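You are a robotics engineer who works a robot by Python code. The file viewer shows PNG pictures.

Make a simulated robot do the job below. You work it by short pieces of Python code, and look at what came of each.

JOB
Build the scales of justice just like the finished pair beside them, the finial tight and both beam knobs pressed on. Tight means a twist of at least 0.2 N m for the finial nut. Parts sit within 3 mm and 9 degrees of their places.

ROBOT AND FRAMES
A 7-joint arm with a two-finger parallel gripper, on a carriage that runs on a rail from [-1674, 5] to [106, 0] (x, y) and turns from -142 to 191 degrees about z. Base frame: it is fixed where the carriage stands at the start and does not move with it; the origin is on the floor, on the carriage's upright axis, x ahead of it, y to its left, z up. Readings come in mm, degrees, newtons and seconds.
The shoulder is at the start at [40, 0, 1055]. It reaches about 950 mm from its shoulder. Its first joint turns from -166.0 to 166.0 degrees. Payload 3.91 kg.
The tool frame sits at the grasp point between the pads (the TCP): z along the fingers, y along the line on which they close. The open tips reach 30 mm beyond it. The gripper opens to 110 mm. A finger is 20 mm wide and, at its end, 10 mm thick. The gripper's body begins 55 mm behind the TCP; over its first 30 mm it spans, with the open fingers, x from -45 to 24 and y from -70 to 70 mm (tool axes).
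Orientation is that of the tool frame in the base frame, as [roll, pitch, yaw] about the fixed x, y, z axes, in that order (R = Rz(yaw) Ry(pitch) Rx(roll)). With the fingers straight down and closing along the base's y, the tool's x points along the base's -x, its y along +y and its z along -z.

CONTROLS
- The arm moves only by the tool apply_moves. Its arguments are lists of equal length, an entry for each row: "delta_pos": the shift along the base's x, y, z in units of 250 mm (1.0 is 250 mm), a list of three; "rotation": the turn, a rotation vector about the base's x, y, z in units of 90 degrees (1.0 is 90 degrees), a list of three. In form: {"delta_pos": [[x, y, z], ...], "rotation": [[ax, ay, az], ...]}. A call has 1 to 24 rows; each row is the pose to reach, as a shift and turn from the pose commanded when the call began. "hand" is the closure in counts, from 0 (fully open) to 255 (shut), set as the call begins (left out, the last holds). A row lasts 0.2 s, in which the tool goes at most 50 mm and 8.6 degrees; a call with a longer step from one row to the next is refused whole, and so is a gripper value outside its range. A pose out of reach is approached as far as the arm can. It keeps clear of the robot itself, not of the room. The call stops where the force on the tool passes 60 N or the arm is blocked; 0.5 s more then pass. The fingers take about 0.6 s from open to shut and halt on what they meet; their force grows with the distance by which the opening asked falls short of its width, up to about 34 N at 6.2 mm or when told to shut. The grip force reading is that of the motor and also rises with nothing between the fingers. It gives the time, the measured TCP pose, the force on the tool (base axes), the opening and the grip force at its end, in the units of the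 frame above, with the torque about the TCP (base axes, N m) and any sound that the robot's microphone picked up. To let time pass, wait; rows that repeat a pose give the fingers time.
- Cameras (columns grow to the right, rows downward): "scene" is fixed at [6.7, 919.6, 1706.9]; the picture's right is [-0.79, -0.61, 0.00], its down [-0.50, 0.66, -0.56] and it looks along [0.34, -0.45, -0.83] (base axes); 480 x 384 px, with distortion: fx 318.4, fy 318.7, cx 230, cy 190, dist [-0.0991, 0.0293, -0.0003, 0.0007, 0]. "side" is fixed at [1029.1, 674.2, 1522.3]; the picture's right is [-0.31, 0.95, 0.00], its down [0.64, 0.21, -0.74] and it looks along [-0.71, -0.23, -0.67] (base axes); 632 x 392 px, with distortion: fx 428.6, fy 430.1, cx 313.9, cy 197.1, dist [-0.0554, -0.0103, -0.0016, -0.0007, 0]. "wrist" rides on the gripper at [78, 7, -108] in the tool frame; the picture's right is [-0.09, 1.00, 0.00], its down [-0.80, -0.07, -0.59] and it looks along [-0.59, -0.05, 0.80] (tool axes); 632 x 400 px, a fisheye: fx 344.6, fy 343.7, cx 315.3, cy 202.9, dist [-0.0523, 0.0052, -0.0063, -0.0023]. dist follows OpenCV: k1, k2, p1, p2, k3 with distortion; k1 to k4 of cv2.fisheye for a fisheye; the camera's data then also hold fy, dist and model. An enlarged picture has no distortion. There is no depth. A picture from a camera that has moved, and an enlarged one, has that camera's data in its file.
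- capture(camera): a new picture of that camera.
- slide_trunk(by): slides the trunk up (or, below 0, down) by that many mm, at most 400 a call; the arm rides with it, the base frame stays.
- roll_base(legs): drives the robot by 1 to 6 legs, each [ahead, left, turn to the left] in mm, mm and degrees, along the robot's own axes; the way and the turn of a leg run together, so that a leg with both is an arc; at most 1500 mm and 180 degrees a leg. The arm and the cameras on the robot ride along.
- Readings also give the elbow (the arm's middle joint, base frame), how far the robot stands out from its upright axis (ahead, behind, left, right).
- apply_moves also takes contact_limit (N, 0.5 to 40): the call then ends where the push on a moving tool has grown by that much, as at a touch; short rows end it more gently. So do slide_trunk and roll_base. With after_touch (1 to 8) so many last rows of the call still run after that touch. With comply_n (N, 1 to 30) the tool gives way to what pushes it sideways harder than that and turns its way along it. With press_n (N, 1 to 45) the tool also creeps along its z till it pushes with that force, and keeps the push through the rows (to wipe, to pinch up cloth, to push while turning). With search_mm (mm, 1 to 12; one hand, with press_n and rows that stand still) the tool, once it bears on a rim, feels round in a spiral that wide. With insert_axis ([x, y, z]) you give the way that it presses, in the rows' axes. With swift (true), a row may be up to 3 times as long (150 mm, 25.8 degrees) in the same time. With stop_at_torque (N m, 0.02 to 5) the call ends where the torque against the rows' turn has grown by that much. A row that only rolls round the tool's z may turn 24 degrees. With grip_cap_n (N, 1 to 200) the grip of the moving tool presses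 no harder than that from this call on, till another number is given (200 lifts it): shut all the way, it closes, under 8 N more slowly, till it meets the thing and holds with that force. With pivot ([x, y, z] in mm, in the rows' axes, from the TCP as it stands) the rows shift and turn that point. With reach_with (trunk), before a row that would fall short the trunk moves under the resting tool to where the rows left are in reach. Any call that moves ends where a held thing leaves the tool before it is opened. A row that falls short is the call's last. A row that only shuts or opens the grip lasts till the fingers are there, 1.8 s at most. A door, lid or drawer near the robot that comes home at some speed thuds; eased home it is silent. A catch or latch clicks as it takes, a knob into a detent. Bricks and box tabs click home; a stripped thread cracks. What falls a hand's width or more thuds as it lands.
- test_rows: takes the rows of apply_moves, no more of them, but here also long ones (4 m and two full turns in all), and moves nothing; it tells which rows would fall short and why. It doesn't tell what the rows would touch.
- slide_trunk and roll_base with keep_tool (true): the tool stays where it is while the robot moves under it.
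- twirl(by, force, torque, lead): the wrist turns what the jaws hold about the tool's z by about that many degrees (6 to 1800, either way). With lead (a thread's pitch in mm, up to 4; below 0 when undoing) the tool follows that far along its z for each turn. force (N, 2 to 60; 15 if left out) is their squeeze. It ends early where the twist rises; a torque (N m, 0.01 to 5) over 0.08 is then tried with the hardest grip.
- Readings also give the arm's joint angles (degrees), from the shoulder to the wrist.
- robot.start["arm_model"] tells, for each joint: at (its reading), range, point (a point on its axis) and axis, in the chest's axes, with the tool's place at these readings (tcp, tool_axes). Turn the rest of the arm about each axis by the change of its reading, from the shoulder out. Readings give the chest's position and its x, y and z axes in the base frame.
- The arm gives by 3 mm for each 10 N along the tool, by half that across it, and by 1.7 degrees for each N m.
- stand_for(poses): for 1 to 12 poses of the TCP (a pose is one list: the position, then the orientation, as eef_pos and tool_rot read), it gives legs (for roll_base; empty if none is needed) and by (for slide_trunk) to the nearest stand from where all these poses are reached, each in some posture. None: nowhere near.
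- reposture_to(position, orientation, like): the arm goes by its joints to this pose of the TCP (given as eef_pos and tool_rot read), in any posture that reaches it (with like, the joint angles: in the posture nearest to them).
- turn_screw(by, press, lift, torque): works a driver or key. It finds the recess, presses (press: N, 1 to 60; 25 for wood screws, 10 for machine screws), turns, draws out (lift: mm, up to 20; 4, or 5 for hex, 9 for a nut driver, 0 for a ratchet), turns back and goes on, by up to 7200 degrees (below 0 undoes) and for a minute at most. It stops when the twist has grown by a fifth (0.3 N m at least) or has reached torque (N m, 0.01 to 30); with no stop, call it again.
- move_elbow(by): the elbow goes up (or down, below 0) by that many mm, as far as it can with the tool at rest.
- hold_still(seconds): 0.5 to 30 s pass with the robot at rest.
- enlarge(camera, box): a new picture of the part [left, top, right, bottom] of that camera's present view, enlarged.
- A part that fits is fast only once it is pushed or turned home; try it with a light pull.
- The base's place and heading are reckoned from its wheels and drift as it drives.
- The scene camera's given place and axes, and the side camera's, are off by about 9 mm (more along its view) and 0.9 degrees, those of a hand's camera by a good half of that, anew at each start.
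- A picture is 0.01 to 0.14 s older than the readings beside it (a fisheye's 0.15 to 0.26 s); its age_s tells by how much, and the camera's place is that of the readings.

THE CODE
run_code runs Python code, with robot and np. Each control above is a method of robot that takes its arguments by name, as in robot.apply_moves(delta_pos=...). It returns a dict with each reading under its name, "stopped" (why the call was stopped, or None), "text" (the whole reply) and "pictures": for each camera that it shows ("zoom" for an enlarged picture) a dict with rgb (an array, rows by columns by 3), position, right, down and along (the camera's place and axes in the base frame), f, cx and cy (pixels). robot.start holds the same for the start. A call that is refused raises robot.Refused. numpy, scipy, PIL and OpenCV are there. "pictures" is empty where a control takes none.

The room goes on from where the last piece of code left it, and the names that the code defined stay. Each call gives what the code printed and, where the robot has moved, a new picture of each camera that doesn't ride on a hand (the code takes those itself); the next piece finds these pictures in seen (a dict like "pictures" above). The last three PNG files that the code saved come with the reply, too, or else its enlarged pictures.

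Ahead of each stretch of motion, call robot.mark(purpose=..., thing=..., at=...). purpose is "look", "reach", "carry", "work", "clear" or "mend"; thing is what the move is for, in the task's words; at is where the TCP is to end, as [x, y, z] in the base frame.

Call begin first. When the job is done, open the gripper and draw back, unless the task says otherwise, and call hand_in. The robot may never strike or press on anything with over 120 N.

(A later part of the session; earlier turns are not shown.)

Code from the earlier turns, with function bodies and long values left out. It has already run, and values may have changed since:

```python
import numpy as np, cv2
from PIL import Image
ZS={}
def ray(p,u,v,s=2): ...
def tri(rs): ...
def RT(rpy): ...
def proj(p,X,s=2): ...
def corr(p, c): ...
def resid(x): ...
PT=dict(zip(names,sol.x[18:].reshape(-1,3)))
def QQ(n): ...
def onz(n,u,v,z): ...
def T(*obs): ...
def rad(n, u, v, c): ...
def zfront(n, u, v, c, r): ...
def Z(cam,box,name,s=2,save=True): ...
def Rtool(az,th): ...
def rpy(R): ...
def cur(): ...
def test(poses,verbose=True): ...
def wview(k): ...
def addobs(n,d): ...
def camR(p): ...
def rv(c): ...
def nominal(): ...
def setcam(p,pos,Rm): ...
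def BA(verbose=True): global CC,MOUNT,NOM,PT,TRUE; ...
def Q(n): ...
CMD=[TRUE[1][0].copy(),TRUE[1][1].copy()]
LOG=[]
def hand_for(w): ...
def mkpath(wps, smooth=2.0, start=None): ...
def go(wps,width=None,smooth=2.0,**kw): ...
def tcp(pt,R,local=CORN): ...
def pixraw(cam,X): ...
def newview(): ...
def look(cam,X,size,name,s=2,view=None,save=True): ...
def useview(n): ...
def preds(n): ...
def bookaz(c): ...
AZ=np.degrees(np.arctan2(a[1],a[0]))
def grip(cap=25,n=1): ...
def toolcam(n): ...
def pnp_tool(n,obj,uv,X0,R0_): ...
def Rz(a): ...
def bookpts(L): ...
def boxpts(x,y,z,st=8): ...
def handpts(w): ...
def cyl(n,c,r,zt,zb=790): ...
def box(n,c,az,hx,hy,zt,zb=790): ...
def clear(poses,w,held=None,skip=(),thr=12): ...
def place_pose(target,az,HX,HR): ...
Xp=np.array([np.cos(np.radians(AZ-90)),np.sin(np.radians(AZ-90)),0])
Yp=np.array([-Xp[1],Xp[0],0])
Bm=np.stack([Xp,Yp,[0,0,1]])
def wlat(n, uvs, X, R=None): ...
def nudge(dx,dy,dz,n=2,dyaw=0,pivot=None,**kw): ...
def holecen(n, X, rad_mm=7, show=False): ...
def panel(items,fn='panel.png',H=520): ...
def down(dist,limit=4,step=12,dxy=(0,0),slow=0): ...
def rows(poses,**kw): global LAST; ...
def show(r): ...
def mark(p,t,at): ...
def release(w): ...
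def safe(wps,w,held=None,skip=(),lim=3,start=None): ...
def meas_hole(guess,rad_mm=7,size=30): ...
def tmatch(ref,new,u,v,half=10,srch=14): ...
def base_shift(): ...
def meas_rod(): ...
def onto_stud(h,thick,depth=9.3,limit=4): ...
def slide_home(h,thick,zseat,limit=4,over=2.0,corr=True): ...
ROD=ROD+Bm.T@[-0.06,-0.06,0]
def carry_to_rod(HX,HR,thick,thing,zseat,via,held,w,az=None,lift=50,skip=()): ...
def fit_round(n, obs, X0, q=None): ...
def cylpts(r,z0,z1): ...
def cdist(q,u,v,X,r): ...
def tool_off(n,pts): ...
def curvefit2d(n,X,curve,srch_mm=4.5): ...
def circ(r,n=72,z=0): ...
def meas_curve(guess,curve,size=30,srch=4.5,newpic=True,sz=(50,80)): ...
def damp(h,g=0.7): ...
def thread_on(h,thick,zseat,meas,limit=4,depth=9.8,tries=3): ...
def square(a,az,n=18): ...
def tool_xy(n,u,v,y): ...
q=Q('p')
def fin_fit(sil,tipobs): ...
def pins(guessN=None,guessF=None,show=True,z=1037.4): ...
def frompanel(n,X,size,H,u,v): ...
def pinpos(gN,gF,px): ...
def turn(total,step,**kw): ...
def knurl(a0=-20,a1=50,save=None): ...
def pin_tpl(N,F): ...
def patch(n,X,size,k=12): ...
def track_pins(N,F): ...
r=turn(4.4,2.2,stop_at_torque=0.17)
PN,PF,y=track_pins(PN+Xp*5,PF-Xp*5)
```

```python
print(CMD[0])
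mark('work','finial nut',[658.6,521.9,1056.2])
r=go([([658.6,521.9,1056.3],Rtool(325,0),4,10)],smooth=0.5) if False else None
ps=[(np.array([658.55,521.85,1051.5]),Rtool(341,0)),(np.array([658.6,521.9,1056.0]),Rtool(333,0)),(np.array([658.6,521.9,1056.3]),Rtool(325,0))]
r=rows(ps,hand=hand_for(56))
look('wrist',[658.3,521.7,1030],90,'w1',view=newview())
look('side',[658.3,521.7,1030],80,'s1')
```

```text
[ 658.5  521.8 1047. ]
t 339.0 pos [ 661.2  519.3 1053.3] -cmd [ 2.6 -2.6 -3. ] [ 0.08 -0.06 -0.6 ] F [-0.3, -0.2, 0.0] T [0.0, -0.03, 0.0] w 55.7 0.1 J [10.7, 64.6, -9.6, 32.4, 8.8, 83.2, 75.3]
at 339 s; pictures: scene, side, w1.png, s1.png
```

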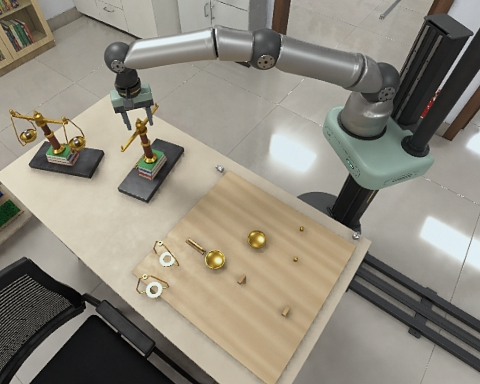

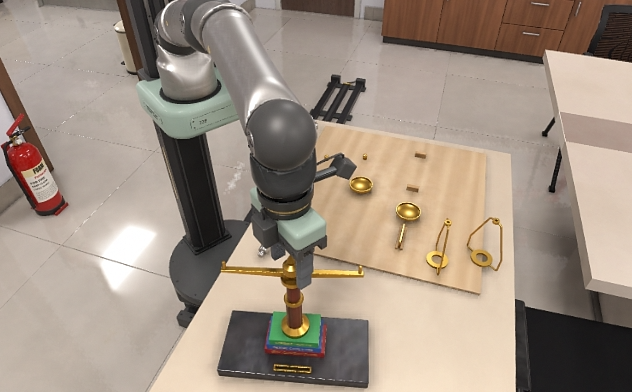

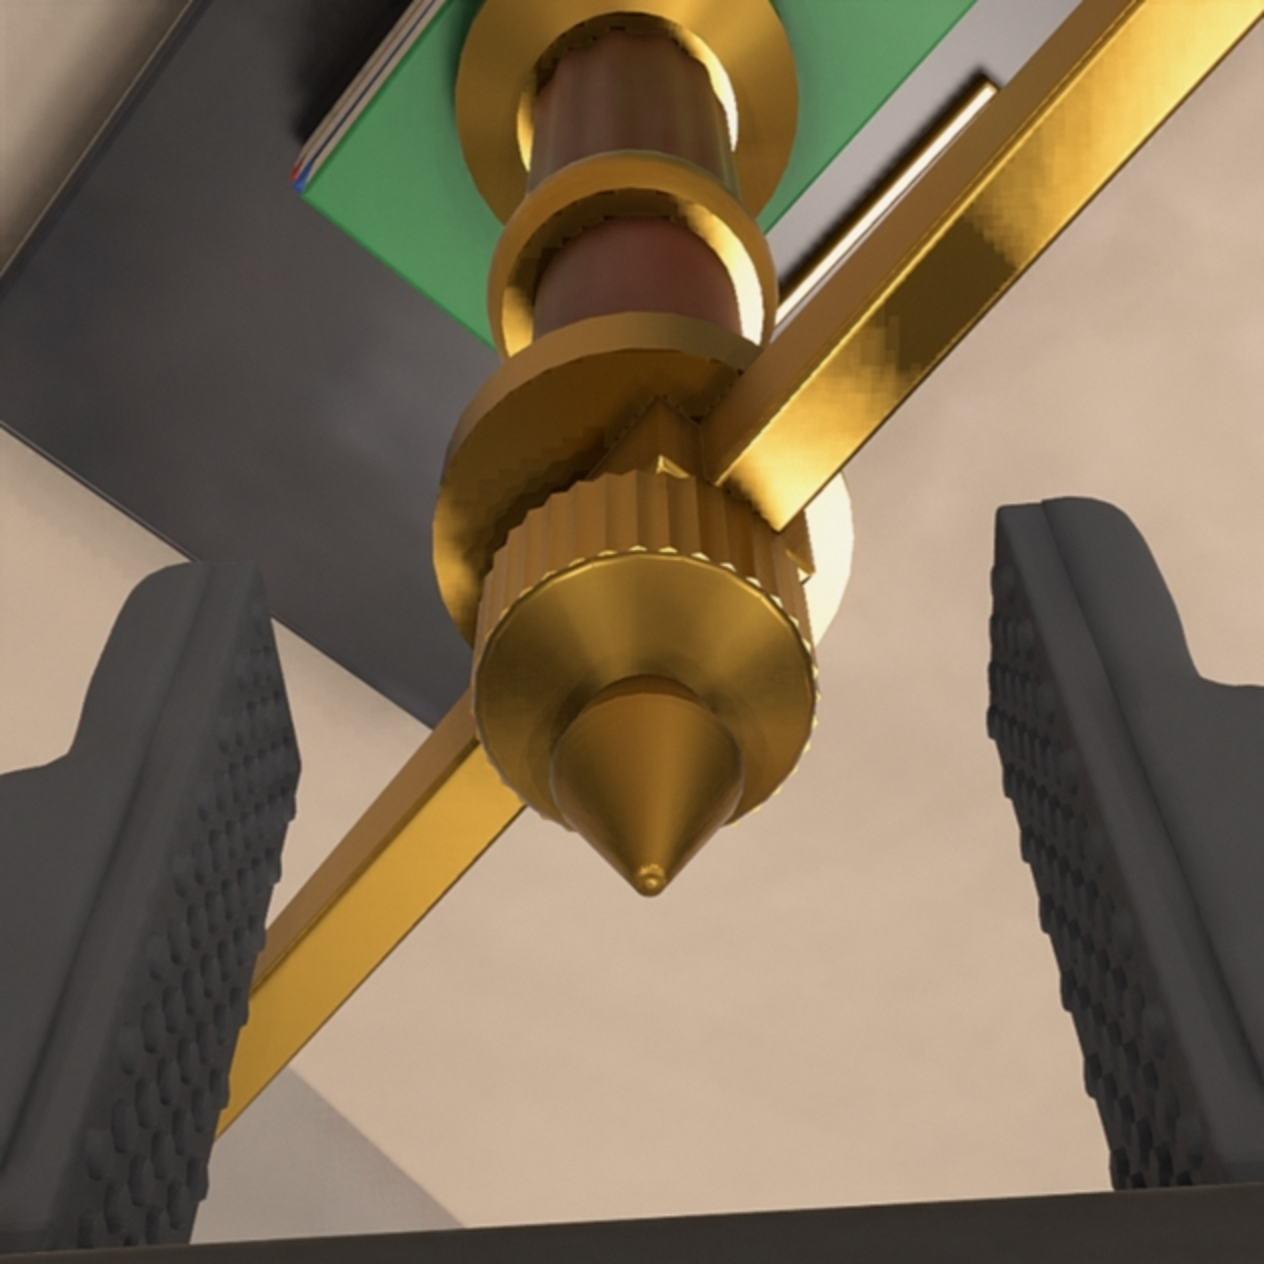

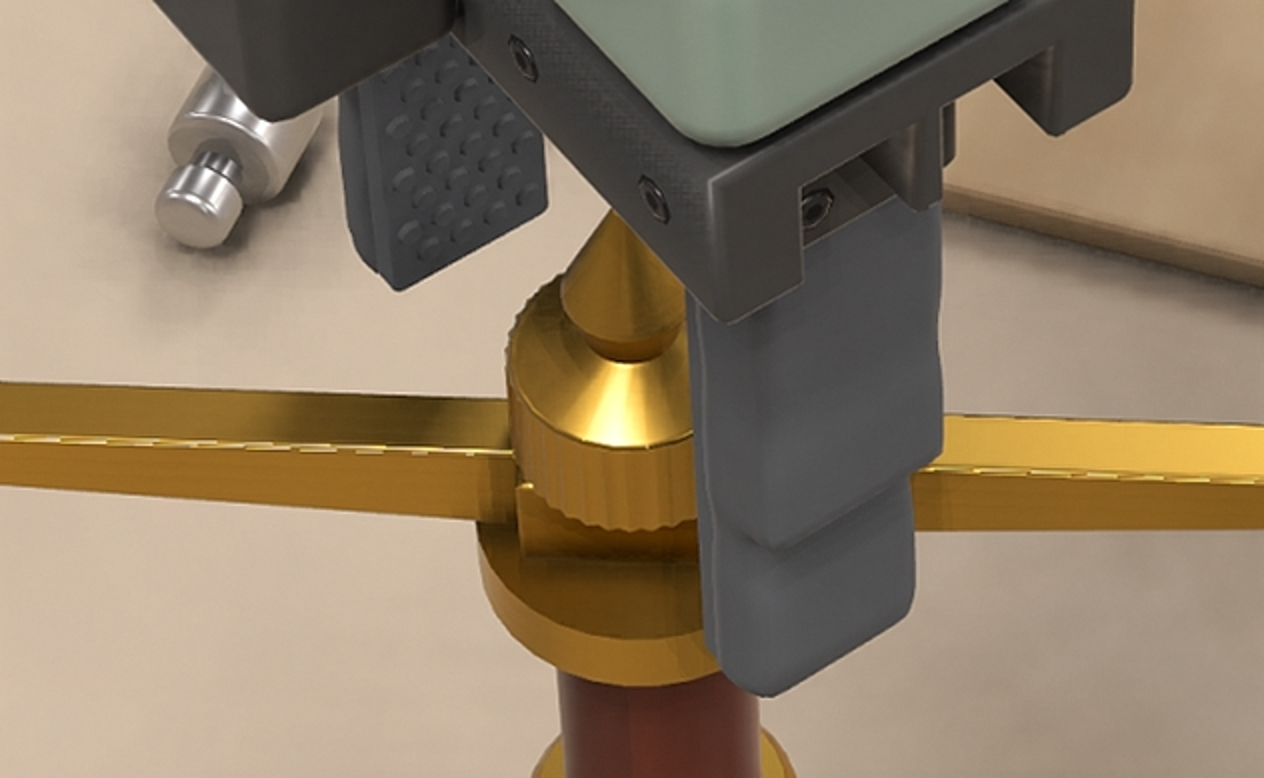

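```python
P,R=CMD
look('scene',[658.3,521.7,1030],110,'s2')
for n in('s1','s2'):
    print(n,[(x,y,proj(Q(n),P+R@[x,y,30]).round().tolist()) for x in(-10,10) for y in(-27.85,27.85)])
print(proj(Q('w1'),np.array([658.3,521.7,1059.5])),proj(Q('s1'),np.array([658.3,521.7,1059.5])),proj(Q('s2'),np.array([658.3,521.7,1059.5])))
```

```text
s1 [(-10, -27.85, [[408.0, 294.0]]), (-10, 27.85, [[716.0, 637.0]]), (10, -27.85, [[565.0, 205.0]]), (10, 27.85, [[876.0, 539.0]])]
s2 [(-10, -27.85, [[671.0, 317.0]]), (-10, 27.85, [[295.0, 401.0]]), (10, -27.85, [[694.0, 407.0]]), (10, 27.85, [[314.0, 493.0]])]
[[631.54 891.77]] [[623.8  200.59]] [[441.33 233.67]]
at 339 s; pictures: s2.png
```

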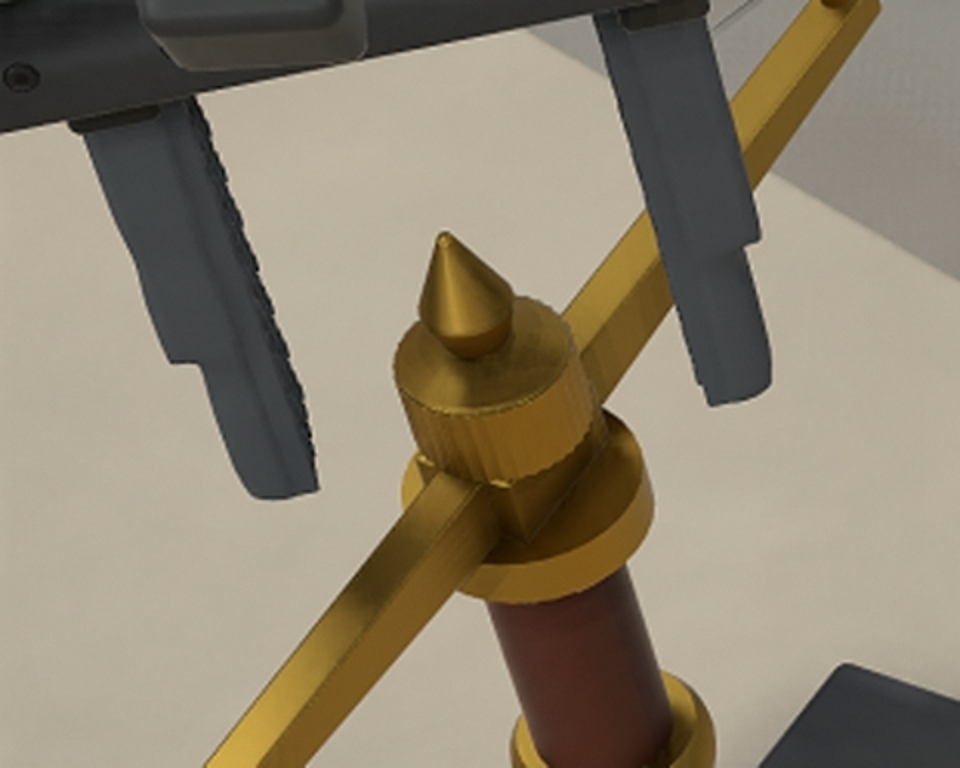

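```python
P,R=CMD[0].copy(),CMD[1].copy()
r=rows([(P+R@[0,1.2,0],R)]*4,hand=255,grip_cap_n=200)
CMD[0]=P.copy()
print('knurl',knurl())
PN,PF,y=track_pins(PN,PF)
Image.fromarray(ZS['kn']['rgb']).save('kn.png')
```

```text
t 339.8 pos [ 660.2  520.2 1054.2] -cmd [ 0.91 -2.68 -2.1 ] [ 0.08 -0.06 -0.6 ] F [-0.2, 0.7, 0.9] T [0.0, 0.01, -0.02] w 25.1 33.8 J [10.7, 65.0, -9.6, 31.6, 8.9, 83.7, 75.5] 
   >> ['mean force: [-2.09, -1.94, -0.15]']
knurl (np.float64(2.4), np.float64(1.6))
  pin 0 [  3.87 -99.35   2.63] [0. 0.] 0.96
  pin 1 [-4.32 99.25  2.32] [0. 0.] 0.99
beam yaw 2.36
at 340 s; pictures: scene, side, kn.png
```

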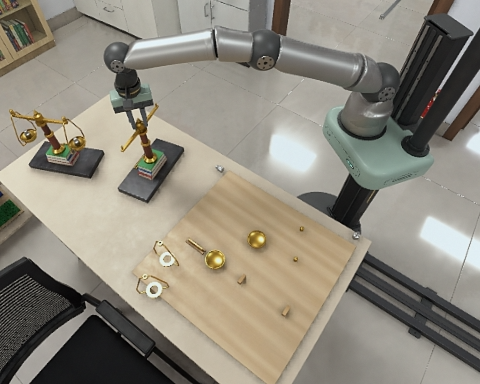

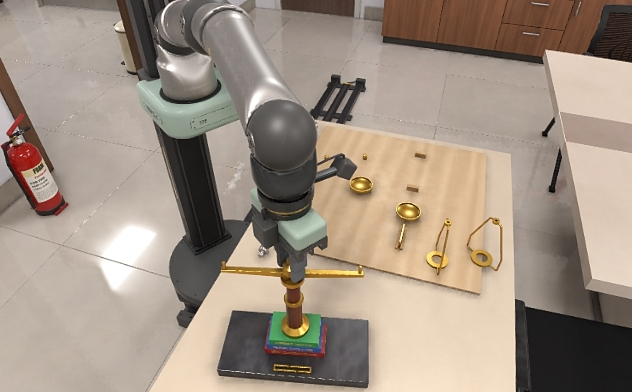

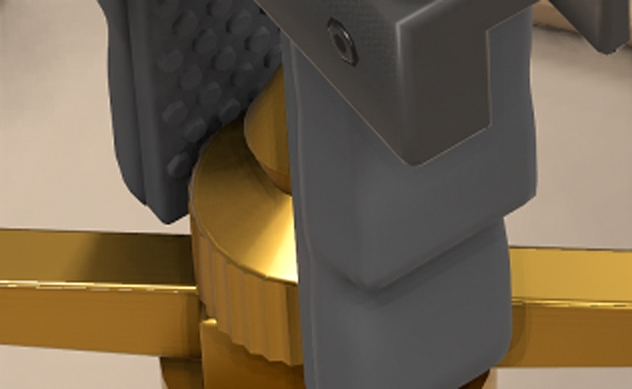

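```python
r=turn(-3.2,1.6,stop_at_torque=0.22)
print(r['stopped'])
print('knurl',knurl())
PN,PF,y=track_pins(PN-Xp*2,PF+Xp*2)
Image.fromarray(ZS['kn']['rgb']).save('kn.png')
```

```text
t 340.7 pos [ 660.3  520.2 1054.2] -cmd [ 1.7 -1.7 -2.1] [ 0.22 -0.04 -1.7 ] F [0.1, -0.4, 1.0] T [-0.01, 0.06, -0.04] w 25.1 33.9 J [10.7, 65.1, -9.7, 31.4, 9.0, 83.8, 76.6] STOP stopped in row 2: the torque grew by the amount asked; the commanded pose is now the measured one
turned -1.1 torque [-0.01, 0.06, -0.04]
stopped in row 2: the torque grew by the amount asked; the commanded pose is now the measured one
knurl (np.float64(0.3), np.float64(1.1))
  pin 0 [  2.32 -99.42   2.53] [0. 0.] 0.96
  pin 1 [-2.8  99.29  2.29] [0. 0.] 0.99
beam yaw 1.48
at 341 s; pictures: scene, side, kn.png
```

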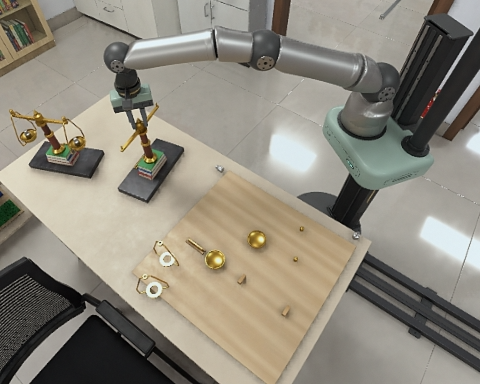

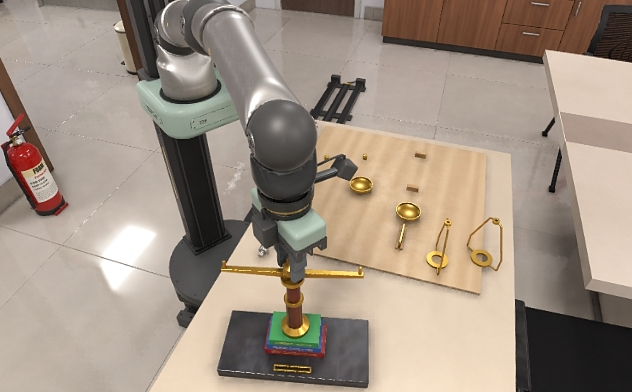

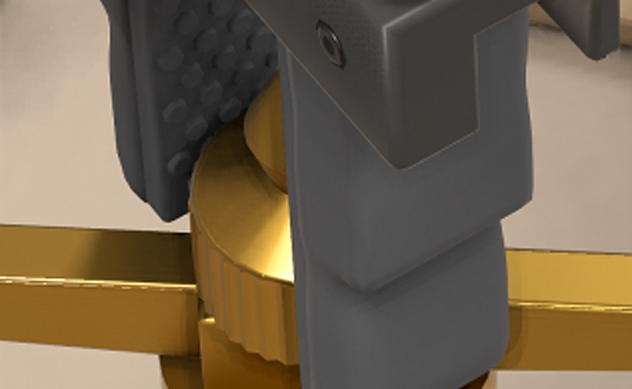

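```python
r=turn(-3.0,1.5,stop_at_torque=0.30)
print(r['stopped'])
print('knurl',knurl())
PN,PF,y=track_pins(PN-Xp*2,PF+Xp*2)
Image.fromarray(ZS['kn']['rgb']).save('kn.png')
```

```text
t 341.4 pos [ 660.3  520.2 1054.2] -cmd [ 1.7 -1.7 -2.1] [0.14 0.01 0.1 ] F [-3.3, -2.9, 0.8] T [0.01, 0.0, 0.19] w 25.1 34.2 J [10.7, 65.3, -10.1, 31.0, 9.3, 84.0, 78.8] 
turned -2.3 torque [0.01, 0.0, 0.19]
None
knurl (np.float64(8.9), np.float64(1.0))
  pin 0 [  0.19 -99.47   2.51] [0. 0.] 0.93
  pin 1 [-0.73 99.39  2.38] [0. 0.] 0.99
beam yaw 0.26
at 341 s; pictures: scene, side, kn.png
```

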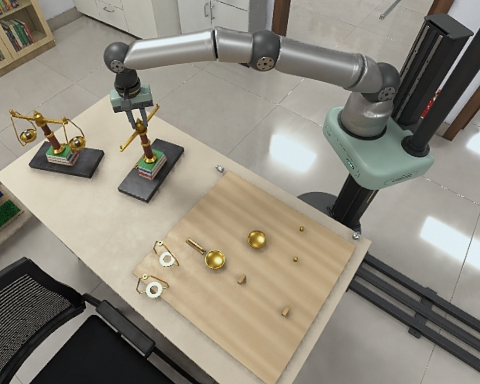

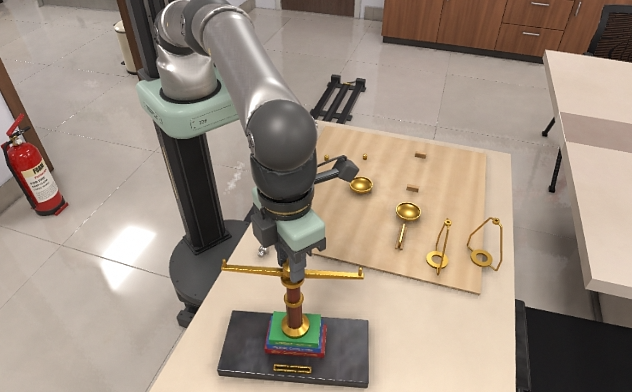

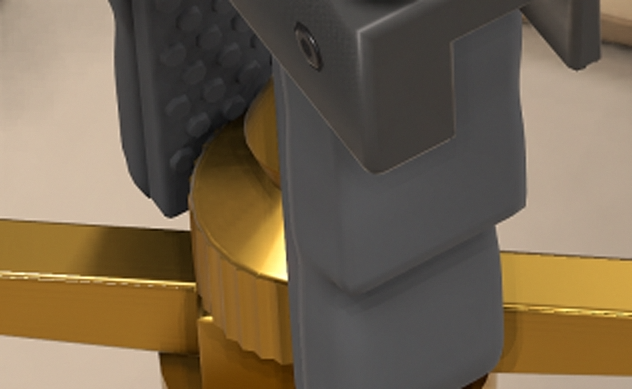

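```python
r=turn(-1.5,1.5)
print('knurl',knurl())
PN,PF,y=track_pins(PN-Xp*1,PF+Xp*1)
Image.fromarray(ZS['kn']['rgb']).save('kn.png')
```

```text
t 341.8 pos [ 660.3  520.1 1054.2] -cmd [ 1.7 -1.8 -2.1] [ 0.22 -0.05 -0.1 ] F [0.1, 0.2, -0.5] T [-0.01, -0.04, 0.19] w 25.1 33.8 J [10.6, 65.0, -10.3, 31.6, 9.5, 83.7, 80.3] 
turned -1.7 torque [-0.01, -0.04, 0.19]
knurl (np.float64(7.1), np.float64(1.0))
  pin 0 [ -1.52 -99.46   2.56] [0. 0.] 0.93
  pin 1 [ 1.11 99.3   2.25] [0. 0.] 0.99
beam yaw -0.76
at 342 s; pictures: scene, side, kn.png
```

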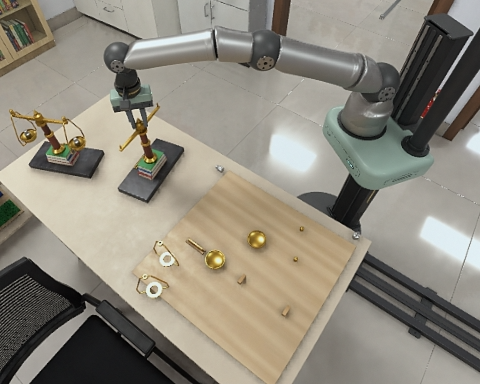

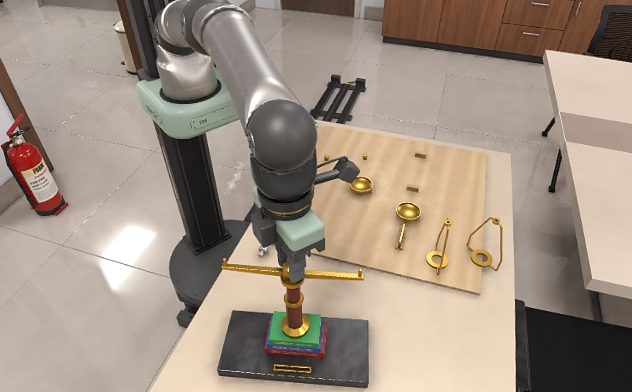

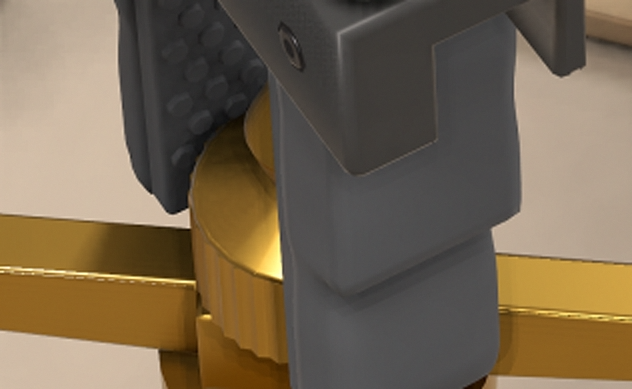

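```python
look('side',[342,659,820],70,'np_s');look('scene',[342,659,820],85,'np_c');look('side',[711,533,828],70,'sl_s')
```

```text
at 342 s; pictures: np_s.png, np_c.png, sl_s.png
```

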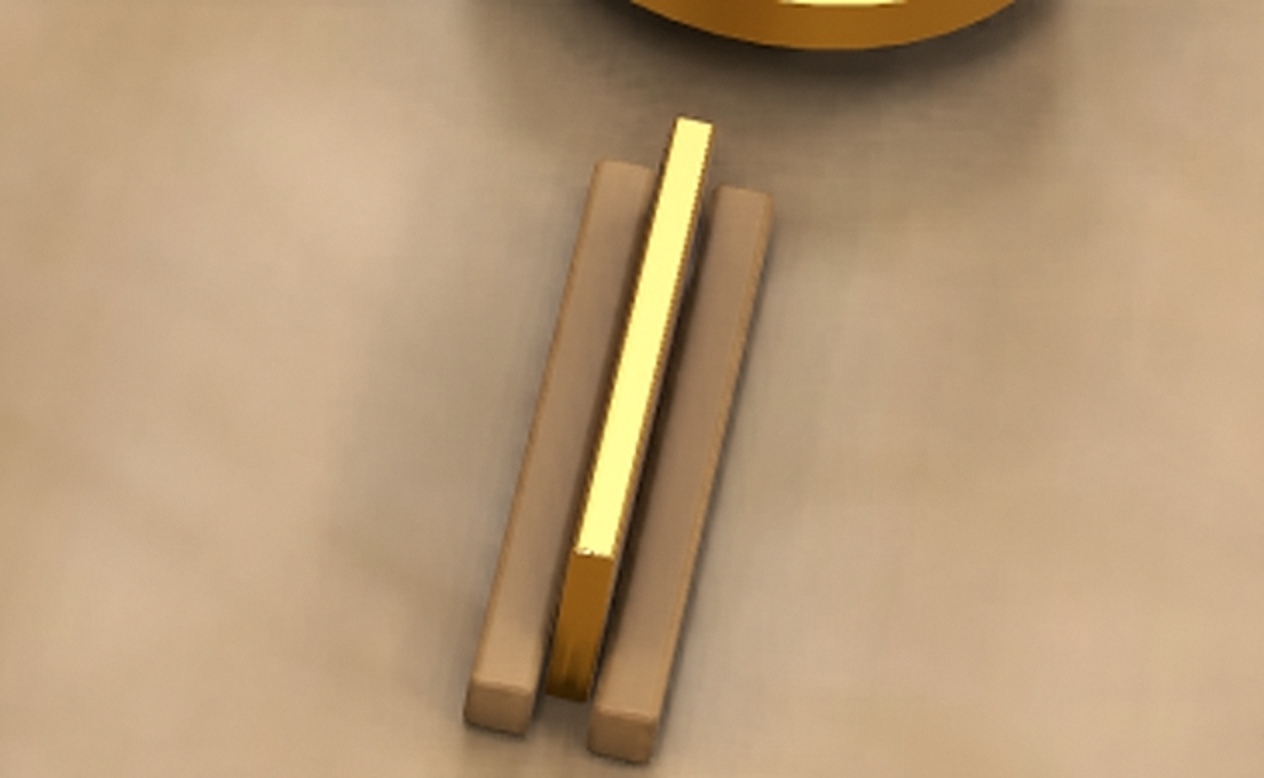

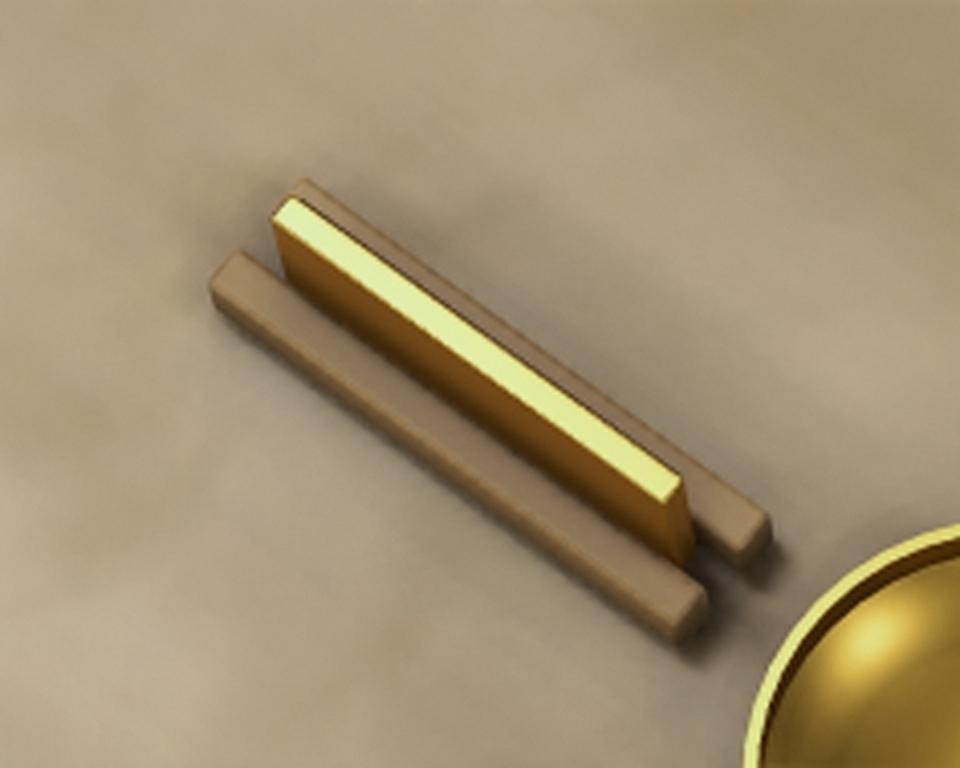

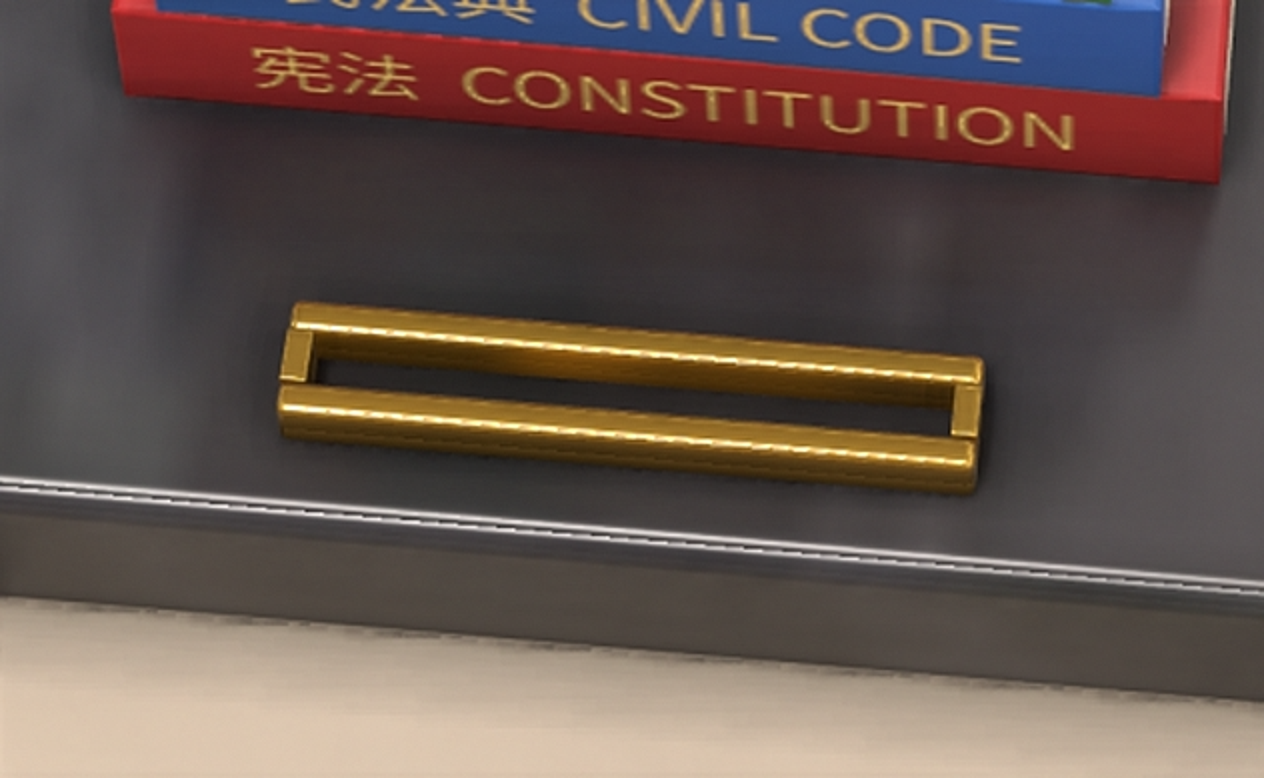

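```python
A,e=T(('np_s',595,552),('np_c',283,209));B,e2=T(('np_s',695,121),('np_c',673,490))
print(A,e,B,e2,np.linalg.norm(A-B),np.degrees(np.arctan2(*(A-B)[1::-1])))
for uv in[(576,549),(614,555),(678,118),(713,124)]: print(onz(Q('np_s'),*uv,829.3) if True else 0)
print('holder',T(('np_s',500,684),('np_c',315,185))[0],T(('np_s',625,715),('np_c',226,270))[0])
q=Q('sl_s')
for z in(827,828,829):
    pts=[Bm@(onz(q,*uv,z)-ROD) for uv in[(295,303),(984,359),(976,460),(278,406),(314,332),(954,385),(950,436),(307,381)]]
    print(z,np.round(np.array(pts)[:,:2],1).tolist())
print(Bm@(PT['slot1']-ROD),Bm@(PT['slot2']-ROD))
look('scene',[985,640,835],110,'m_c');look('side',[950,690,840],200,'m_s')
```

```text
[370.87 659.25 828.41] [0.0, 0.0] [314.04 659.3  828.42] [0.1, 0.1] 56.82675299155214 -0.054851616129102554
Traceback (most recent call last):
  File "code116", line 3, in <module>
    for uv in[(576,549),(614,555),(678,118),(713,124)]: print(onz(Q('np_s'),*uv,829.3) if True else 0)
                                                              ~~~^^^^^^^^^^^^^^^^^^^^^
  File "code12", line 4, in onz
    o,d=ray(Q(n),u,v);return o+d*(z-o[2])/d[2]
            ~^^^
  File "code17", line 65, in Q
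    p=ZS[n]
      ~~^^^
TypeError: unhashable type: 'dict'
at 342 s; pictures: none, as the robot has not moved
```

```python
for uv in[(576,549),(614,555),(678,118),(713,124)]: print(onz('np_s',*uv,828.4))
print('holder',T(('np_s',500,684),('np_c',315,185))[0],T(('np_s',625,715),('np_c',226,270))[0])
for z in(827,828,829):
    pts=[Bm@(onz('sl_s',*uv,z)-ROD) for uv in[(295,303),(984,359),(976,460),(278,406),(314,332),(954,385),(950,436),(307,381)]]
    print(z,np.round(np.array(pts)[:,:2],1).tolist())
print(Bm@(PT['slot1']-ROD),Bm@(PT['slot2']-ROD))
print('floor edge',[Bm@(onz('sl_s',*uv,822.7)-ROD) for uv in[(320,360),(950,408),(284,436),(975,492)]])
look('scene',[985,640,835],110,'m_c');look('side',[950,690,840],200,'m_s')
```

```text
[371.   657.56 828.4 ]
[370.7  660.92 828.4 ]
[314.15 657.84 828.4 ]
[313.96 661.08 828.4 ]
holder [375.78 652.03 814.55] [376.7  664.72 814.62]
827 [[48.7, -32.0], [48.6, 31.4], [58.1, 31.6], [58.4, -32.0], [51.3, -29.9], [51.3, 28.9], [56.0, 29.0], [55.9, -29.8]]
828 [[49.2, -31.9], [49.1, 31.5], [58.5, 31.6], [58.9, -31.9], [51.7, -29.7], [51.7, 29.0], [56.5, 29.1], [56.4, -29.6]]
829 [[49.6, -31.7], [49.6, 31.5], [59.0, 31.7], [59.4, -31.7], [52.2, -29.6], [52.2, 29.1], [57.0, 29.2], [56.9, -29.5]]
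[  59.52  -31.54 -206.48] [  59.01   32.18 -206.09]
floor edge [array([  51.75,  -29.51, -212.64]), array([  51.34,   28.54, -212.64]), array([  59.13,  -31.67, -212.64]), array([  58.96,   31.54, -212.64])]
Traceback (most recent call last):
  File "code117", line 8, in <module>
    look('scene',[985,640,835],110,'m_c');look('side',[950,690,840],200,'m_s')
                                          ~~~~^^^^^^^^^^^^^^^^^^^^^^^^^^^^^^^^
  File "code18", line 60, in look
    q=Z(cam,box,name,s,save)
  File "code13", line 3, in Z
    r=robot.enlarge(camera=cam,box=[int(round(b)) for b in box])
Refused: 486 is not a number from 0 to 392
at 342 s; pictures: m_c.png
```

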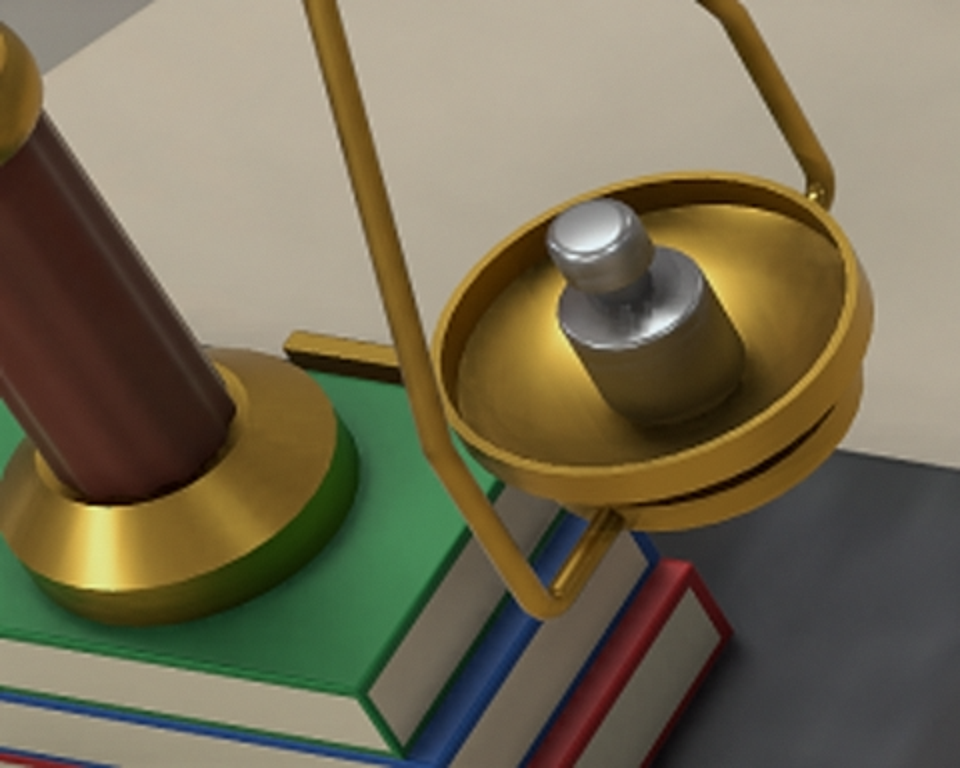

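```python
PLT=np.array([342.45,659.3,828.4]);SLOT=ROD+Bm.T@[54.2,-0.25,0];SLOT[2]=822.7
box('beam',ROD,AZ-0.76,106,4,1024,1012);cyl('pinN',PN,3,1039,1020);cyl('pinF',PF,3,1039,1020);cyl('finial',ROD,13,1060,1020)
box('slot',SLOT,AZ,32,5,828.6)
for t in(45,48,51):
    Rp=Rtool(0,t);Pp=tcp([PLT[0],PLT[1],818.0],Rp)
    Rs=Rtool(AZ,t);Ps=tcp([SLOT[0],SLOT[1],822.7+8.8],Rs)
    print(t,Pp,Ps);clear([(Pp,Rp)],22,skip=('plate',),thr=25);clear([(Ps+[0,0,z],Rs) for z in(0,10,20)],14,thr=25)
t=48;Rp=Rtool(0,t);Pp=tcp([PLT[0],PLT[1],818.0],Rp);Rs=Rtool(AZ,t);Ps=tcp([SLOT[0],SLOT[1],822.7+8.8],Rs)
up=CMD[0]+[0,0,48]
wps=[(up,None,25),(np.array([520,560,1105.]),Rtool(335,15),48),(Pp+[-25,0,90],Rp,48),(Pp+[0,0,22],Rp,25)]
print(safe(wps,34,skip=('finial','rod','beam')))
test([(w[0],w[1] if w[1] is not None else CMD[1]) for w in wps]+[(Pp,Rp),(Pp+[0,0,80],Rp),(np.array([520,480,930.]),Rtool(50,t)),(Ps-Yp*100+[0,0,30],Rs),(Ps+[0,0,15],Rs),(Ps,Rs)])
```

```text
45 [328.31 659.3  846.28] [714.33 519.55 859.78]
clearance {'blocks': (23.3, 0, [102.0, -14.0, -98.0])} of 1
clearance {'base': (7.5, 0, [10.0, 7.0, 30.0]), 'books': (3.6, 0, [-10.0, 22.0, -3.0]), 'stack': (8.2, 0, [-10.0, 22.0, 10.0]), 'stack2': (19.2, 0, [-10.0, 22.0, 10.0]), 'stack3': (16.2, 0, [-10.0, 22.0, 10.0]), 'stack4': (21.2, 0, [-10.0, 22.0, 10.0]), 'stack5': (14.2, 0, [-10.0, 22.0, 10.0]), 'beam': (12.1, 2, [-26.0, 45.0, -170.0]), 'pinN': (16.9, 2, [-26.0, 45.0, -170.0]), 'slot': (3.5, 0, [10.0, -7.0, 30.0])} of 3
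48 [326.85 659.3  845.51] [714.66 518.12 859.01]
clearance {'blocks': (16.3, 0, [102.0, -14.0, -98.0])} of 1
clearance {'base': (7.5, 0, [10.0, 7.0, 30.0]), 'books': (3.6, 0, [10.0, 22.0, 4.0]), 'stack': (8.2, 0, [-10.0, 22.0, 10.0]), 'stack2': (19.2, 0, [-10.0, 22.0, 10.0]), 'stack3': (16.2, 0, [-10.0, 22.0, 10.0]), 'stack4': (21.2, 0, [-10.0, 22.0, 10.0]), 'stack5': (14.2, 0, [-10.0, 22.0, 10.0]), 'beam': (18.8, 2, [-37.0, 37.0, -170.0]), 'pinN': (23.2, 2, [-37.0, 37.0, -170.0]), 'slot': (3.5, 0, [10.0, 7.0, 30.0])} of 3
51 [325.43 659.3  844.65] [714.97 516.74 858.15]
clearance {'pan2': (24.3, 0, [10.0, 11.0, -16.0]), 'blocks': (9.5, 0, [102.0, -14.0, -106.0])} of 1
clearance {'base': (7.5, 0, [10.0, 7.0, 30.0]), 'books': (3.6, 0, [10.0, 22.0, -29.0]), 'stack': (8.4, 2, [-10.0, 22.0, 10.0]), 'stack2': (19.4, 2, [-10.0, 22.0, 10.0]), 'stack3': (16.4, 2, [-10.0, 22.0, 10.0]), 'stack4': (21.4, 2, [-10.0, 22.0, 10.0]), 'stack5': (14.4, 2, [-10.0, 22.0, 10.0]), 'slot': (3.5, 0, [10.0, 7.0, 30.0])} of 3
clearance {} of 16
True
every row is in reach
at 342 s; pictures: scene, side
```

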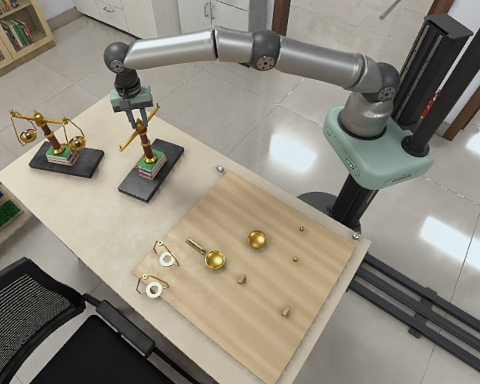

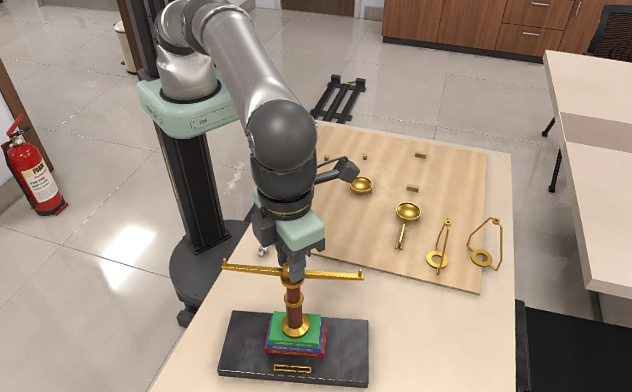

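```python
mark('clear','finial nut',up)
release(36)
mark('reach','nameplate',Pp)
r=go(wps,width=None)
look('wrist',PLT+[0,0,2],90,'w1',view=newview())
look('side',PLT+[-5,0,15],90,'s1');look('scene',PLT+[-5,0,15],110,'s2')
```

```text
t 342.4 pos [ 660.2  520.1 1054.2] -cmd [ 1.6 -1.8 -2.1] [ 0.22 -0.06 -0.7 ] F [-0.4, 0.0, -0.2] T [0.02, 0.05, -0.04] w 35.5 0.0 J [10.5, 65.0, -10.4, 31.6, 9.5, 83.7, 81.0] 
   >> ['mean force: [0.11, -0.11, -0.35]']
t 346.0 pos [329.9 658.5 864.6] -cmd [ 3.05 -0.8  -2.91] [ 0.27  0.2  -0.3 ] F [0.3, 0.1, -0.1] T [0.01, 0.01, -0.01] w 35.5 0.0 J [-46.6, 70.8, -29.5, 72.6, -29.3, 44.6, 113.9]
at 346 s; pictures: scene, side, w1.png, s1.png, s2.png
```

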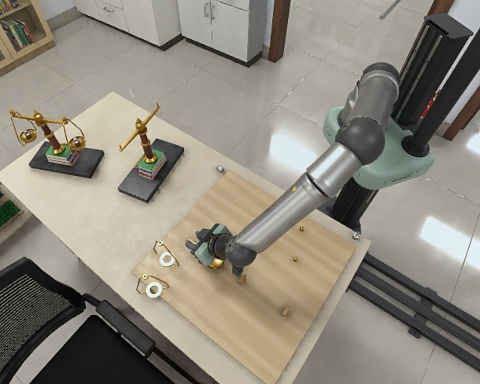

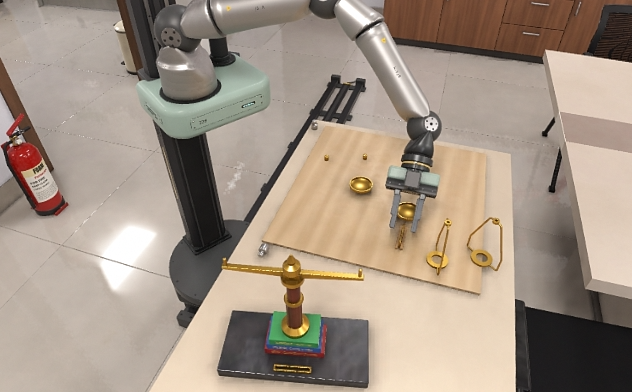

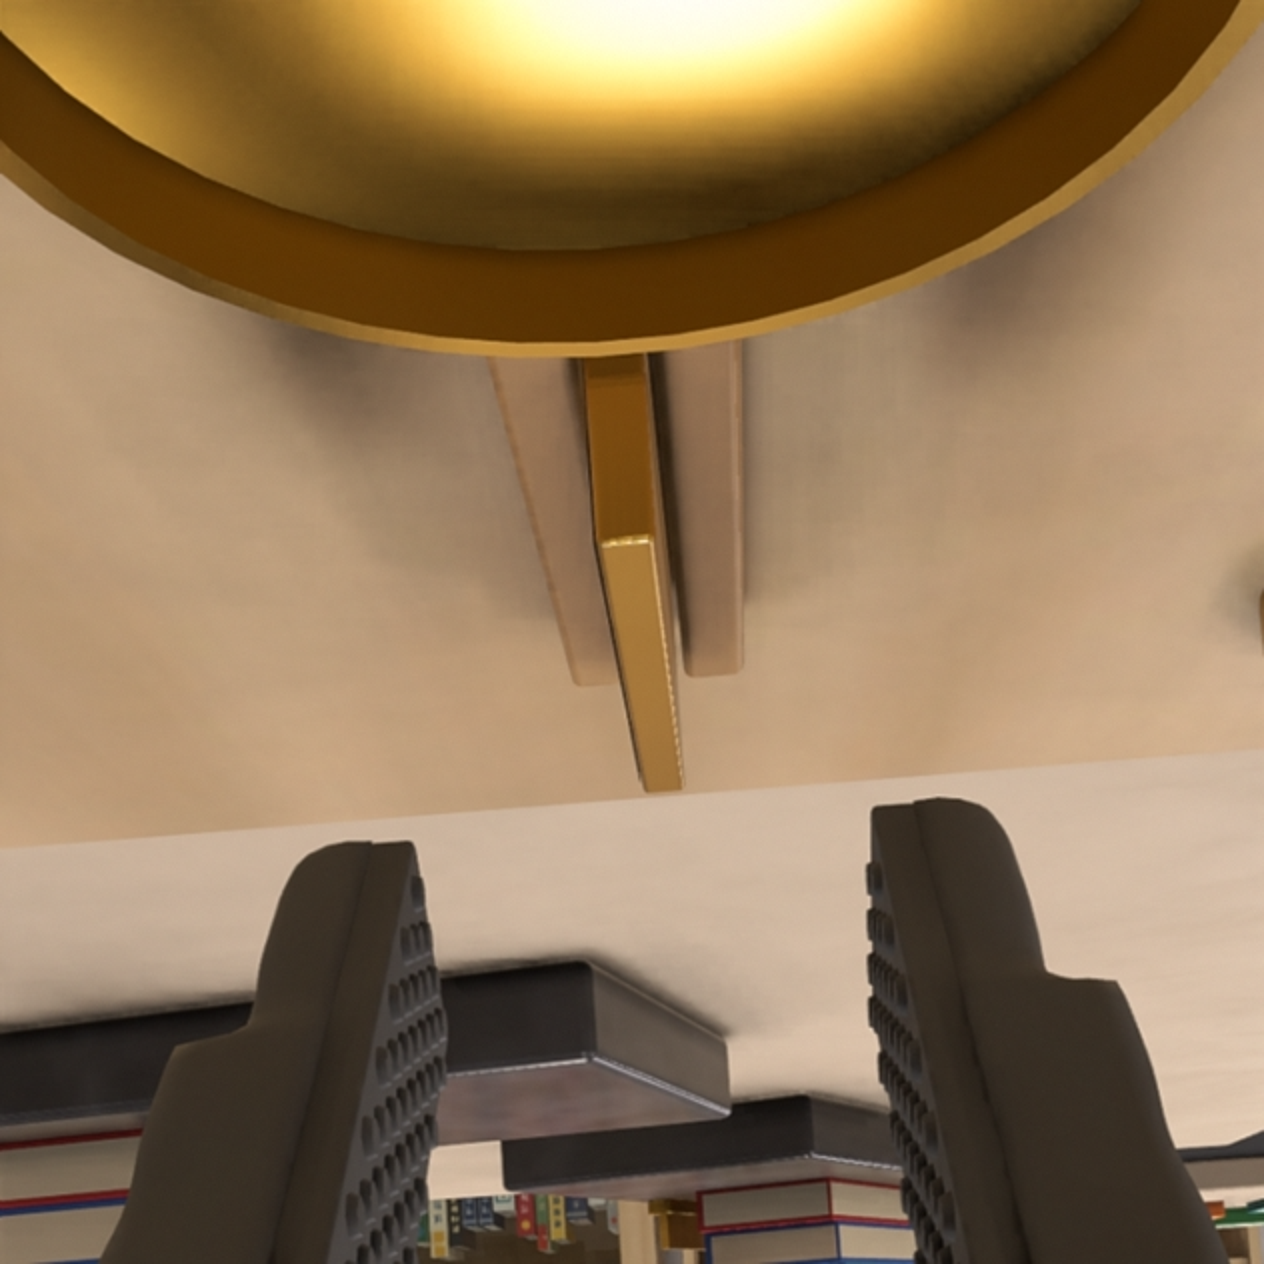

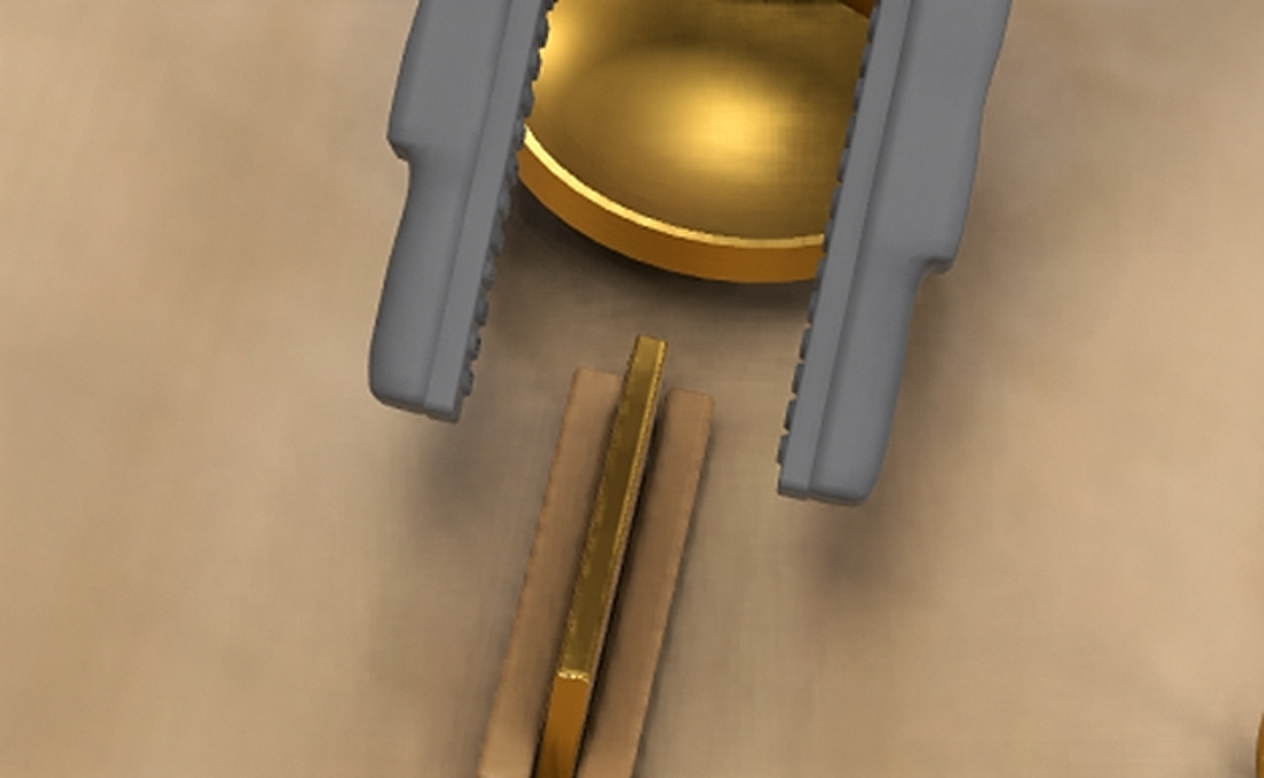

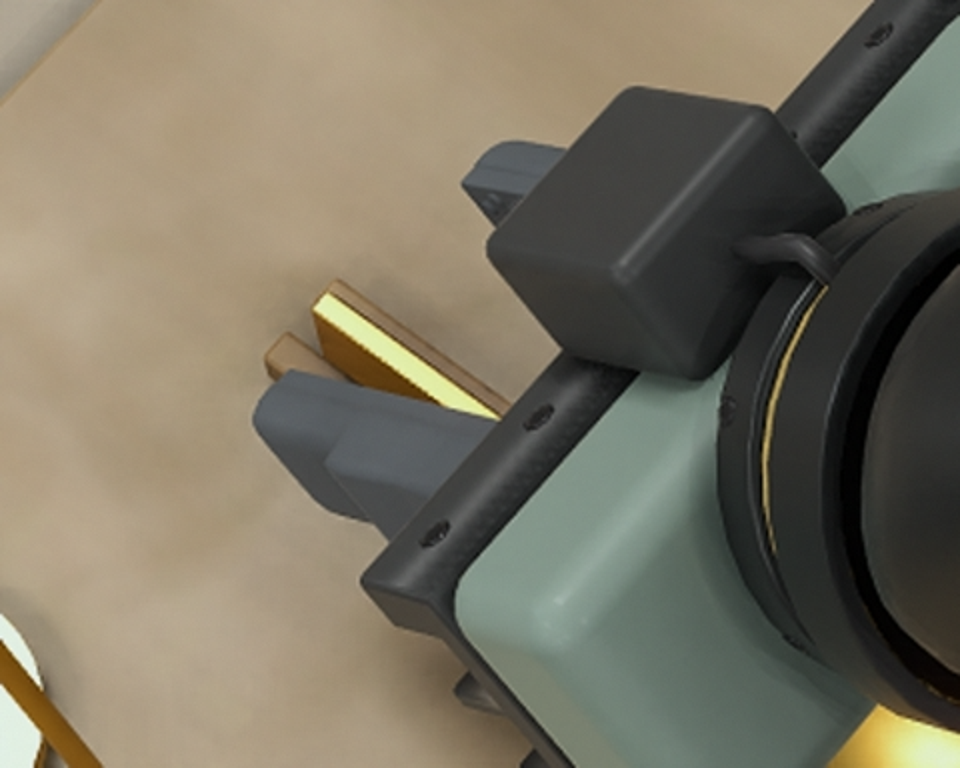

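```python
o=tool_off('w1',[(B,(627,541)),(A,(665,791))])
P,R=CMD
X,e=T(('s1',462,398),('s2',462,184));print('corner -y',X,e,X-(P+R@[-10,-17.75,30]),X-(P+R@[-10,17.75,30]))
X,e=T(('s1',778,473),('s2',291,371));print('corner +y',X,e,X-(P+R@[-10,-17.75,30]),X-(P+R@[-10,17.75,30]))
for n in('s1','s2'):
    print(n,[(x,y,proj(Q(n),P+R@[x,y,30]).round().tolist()) for x in(-10,10) for y in(-17.75,17.75)])
```

```text
true-CMD [ 2.89 -1.47 -2.05] res [ 1.  -0.1 -1.4  0.2]
corner -y [356.3  640.54 854.13] [0.2, 0.2] [ 0.47 -1.01 -0.73] [  0.47 -36.51  -0.73]
corner +y [356.81 677.12 853.41] [0.3, 0.3] [ 0.98 35.57 -1.46] [ 0.98  0.07 -1.46]
s1 [(-10, -17.75, [[471.0, 392.0]]), (-10, 17.75, [[783.0, 459.0]]), (10, -17.75, [[475.0, 402.0]]), (10, 17.75, [[780.0, 468.0]])]
s2 [(-10, -17.75, [[458.0, 190.0]]), (-10, 17.75, [[297.0, 369.0]]), (10, -17.75, [[538.0, 285.0]]), (10, 17.75, [[379.0, 464.0]])]
at 346 s; pictures: none, as the robot has not moved
```

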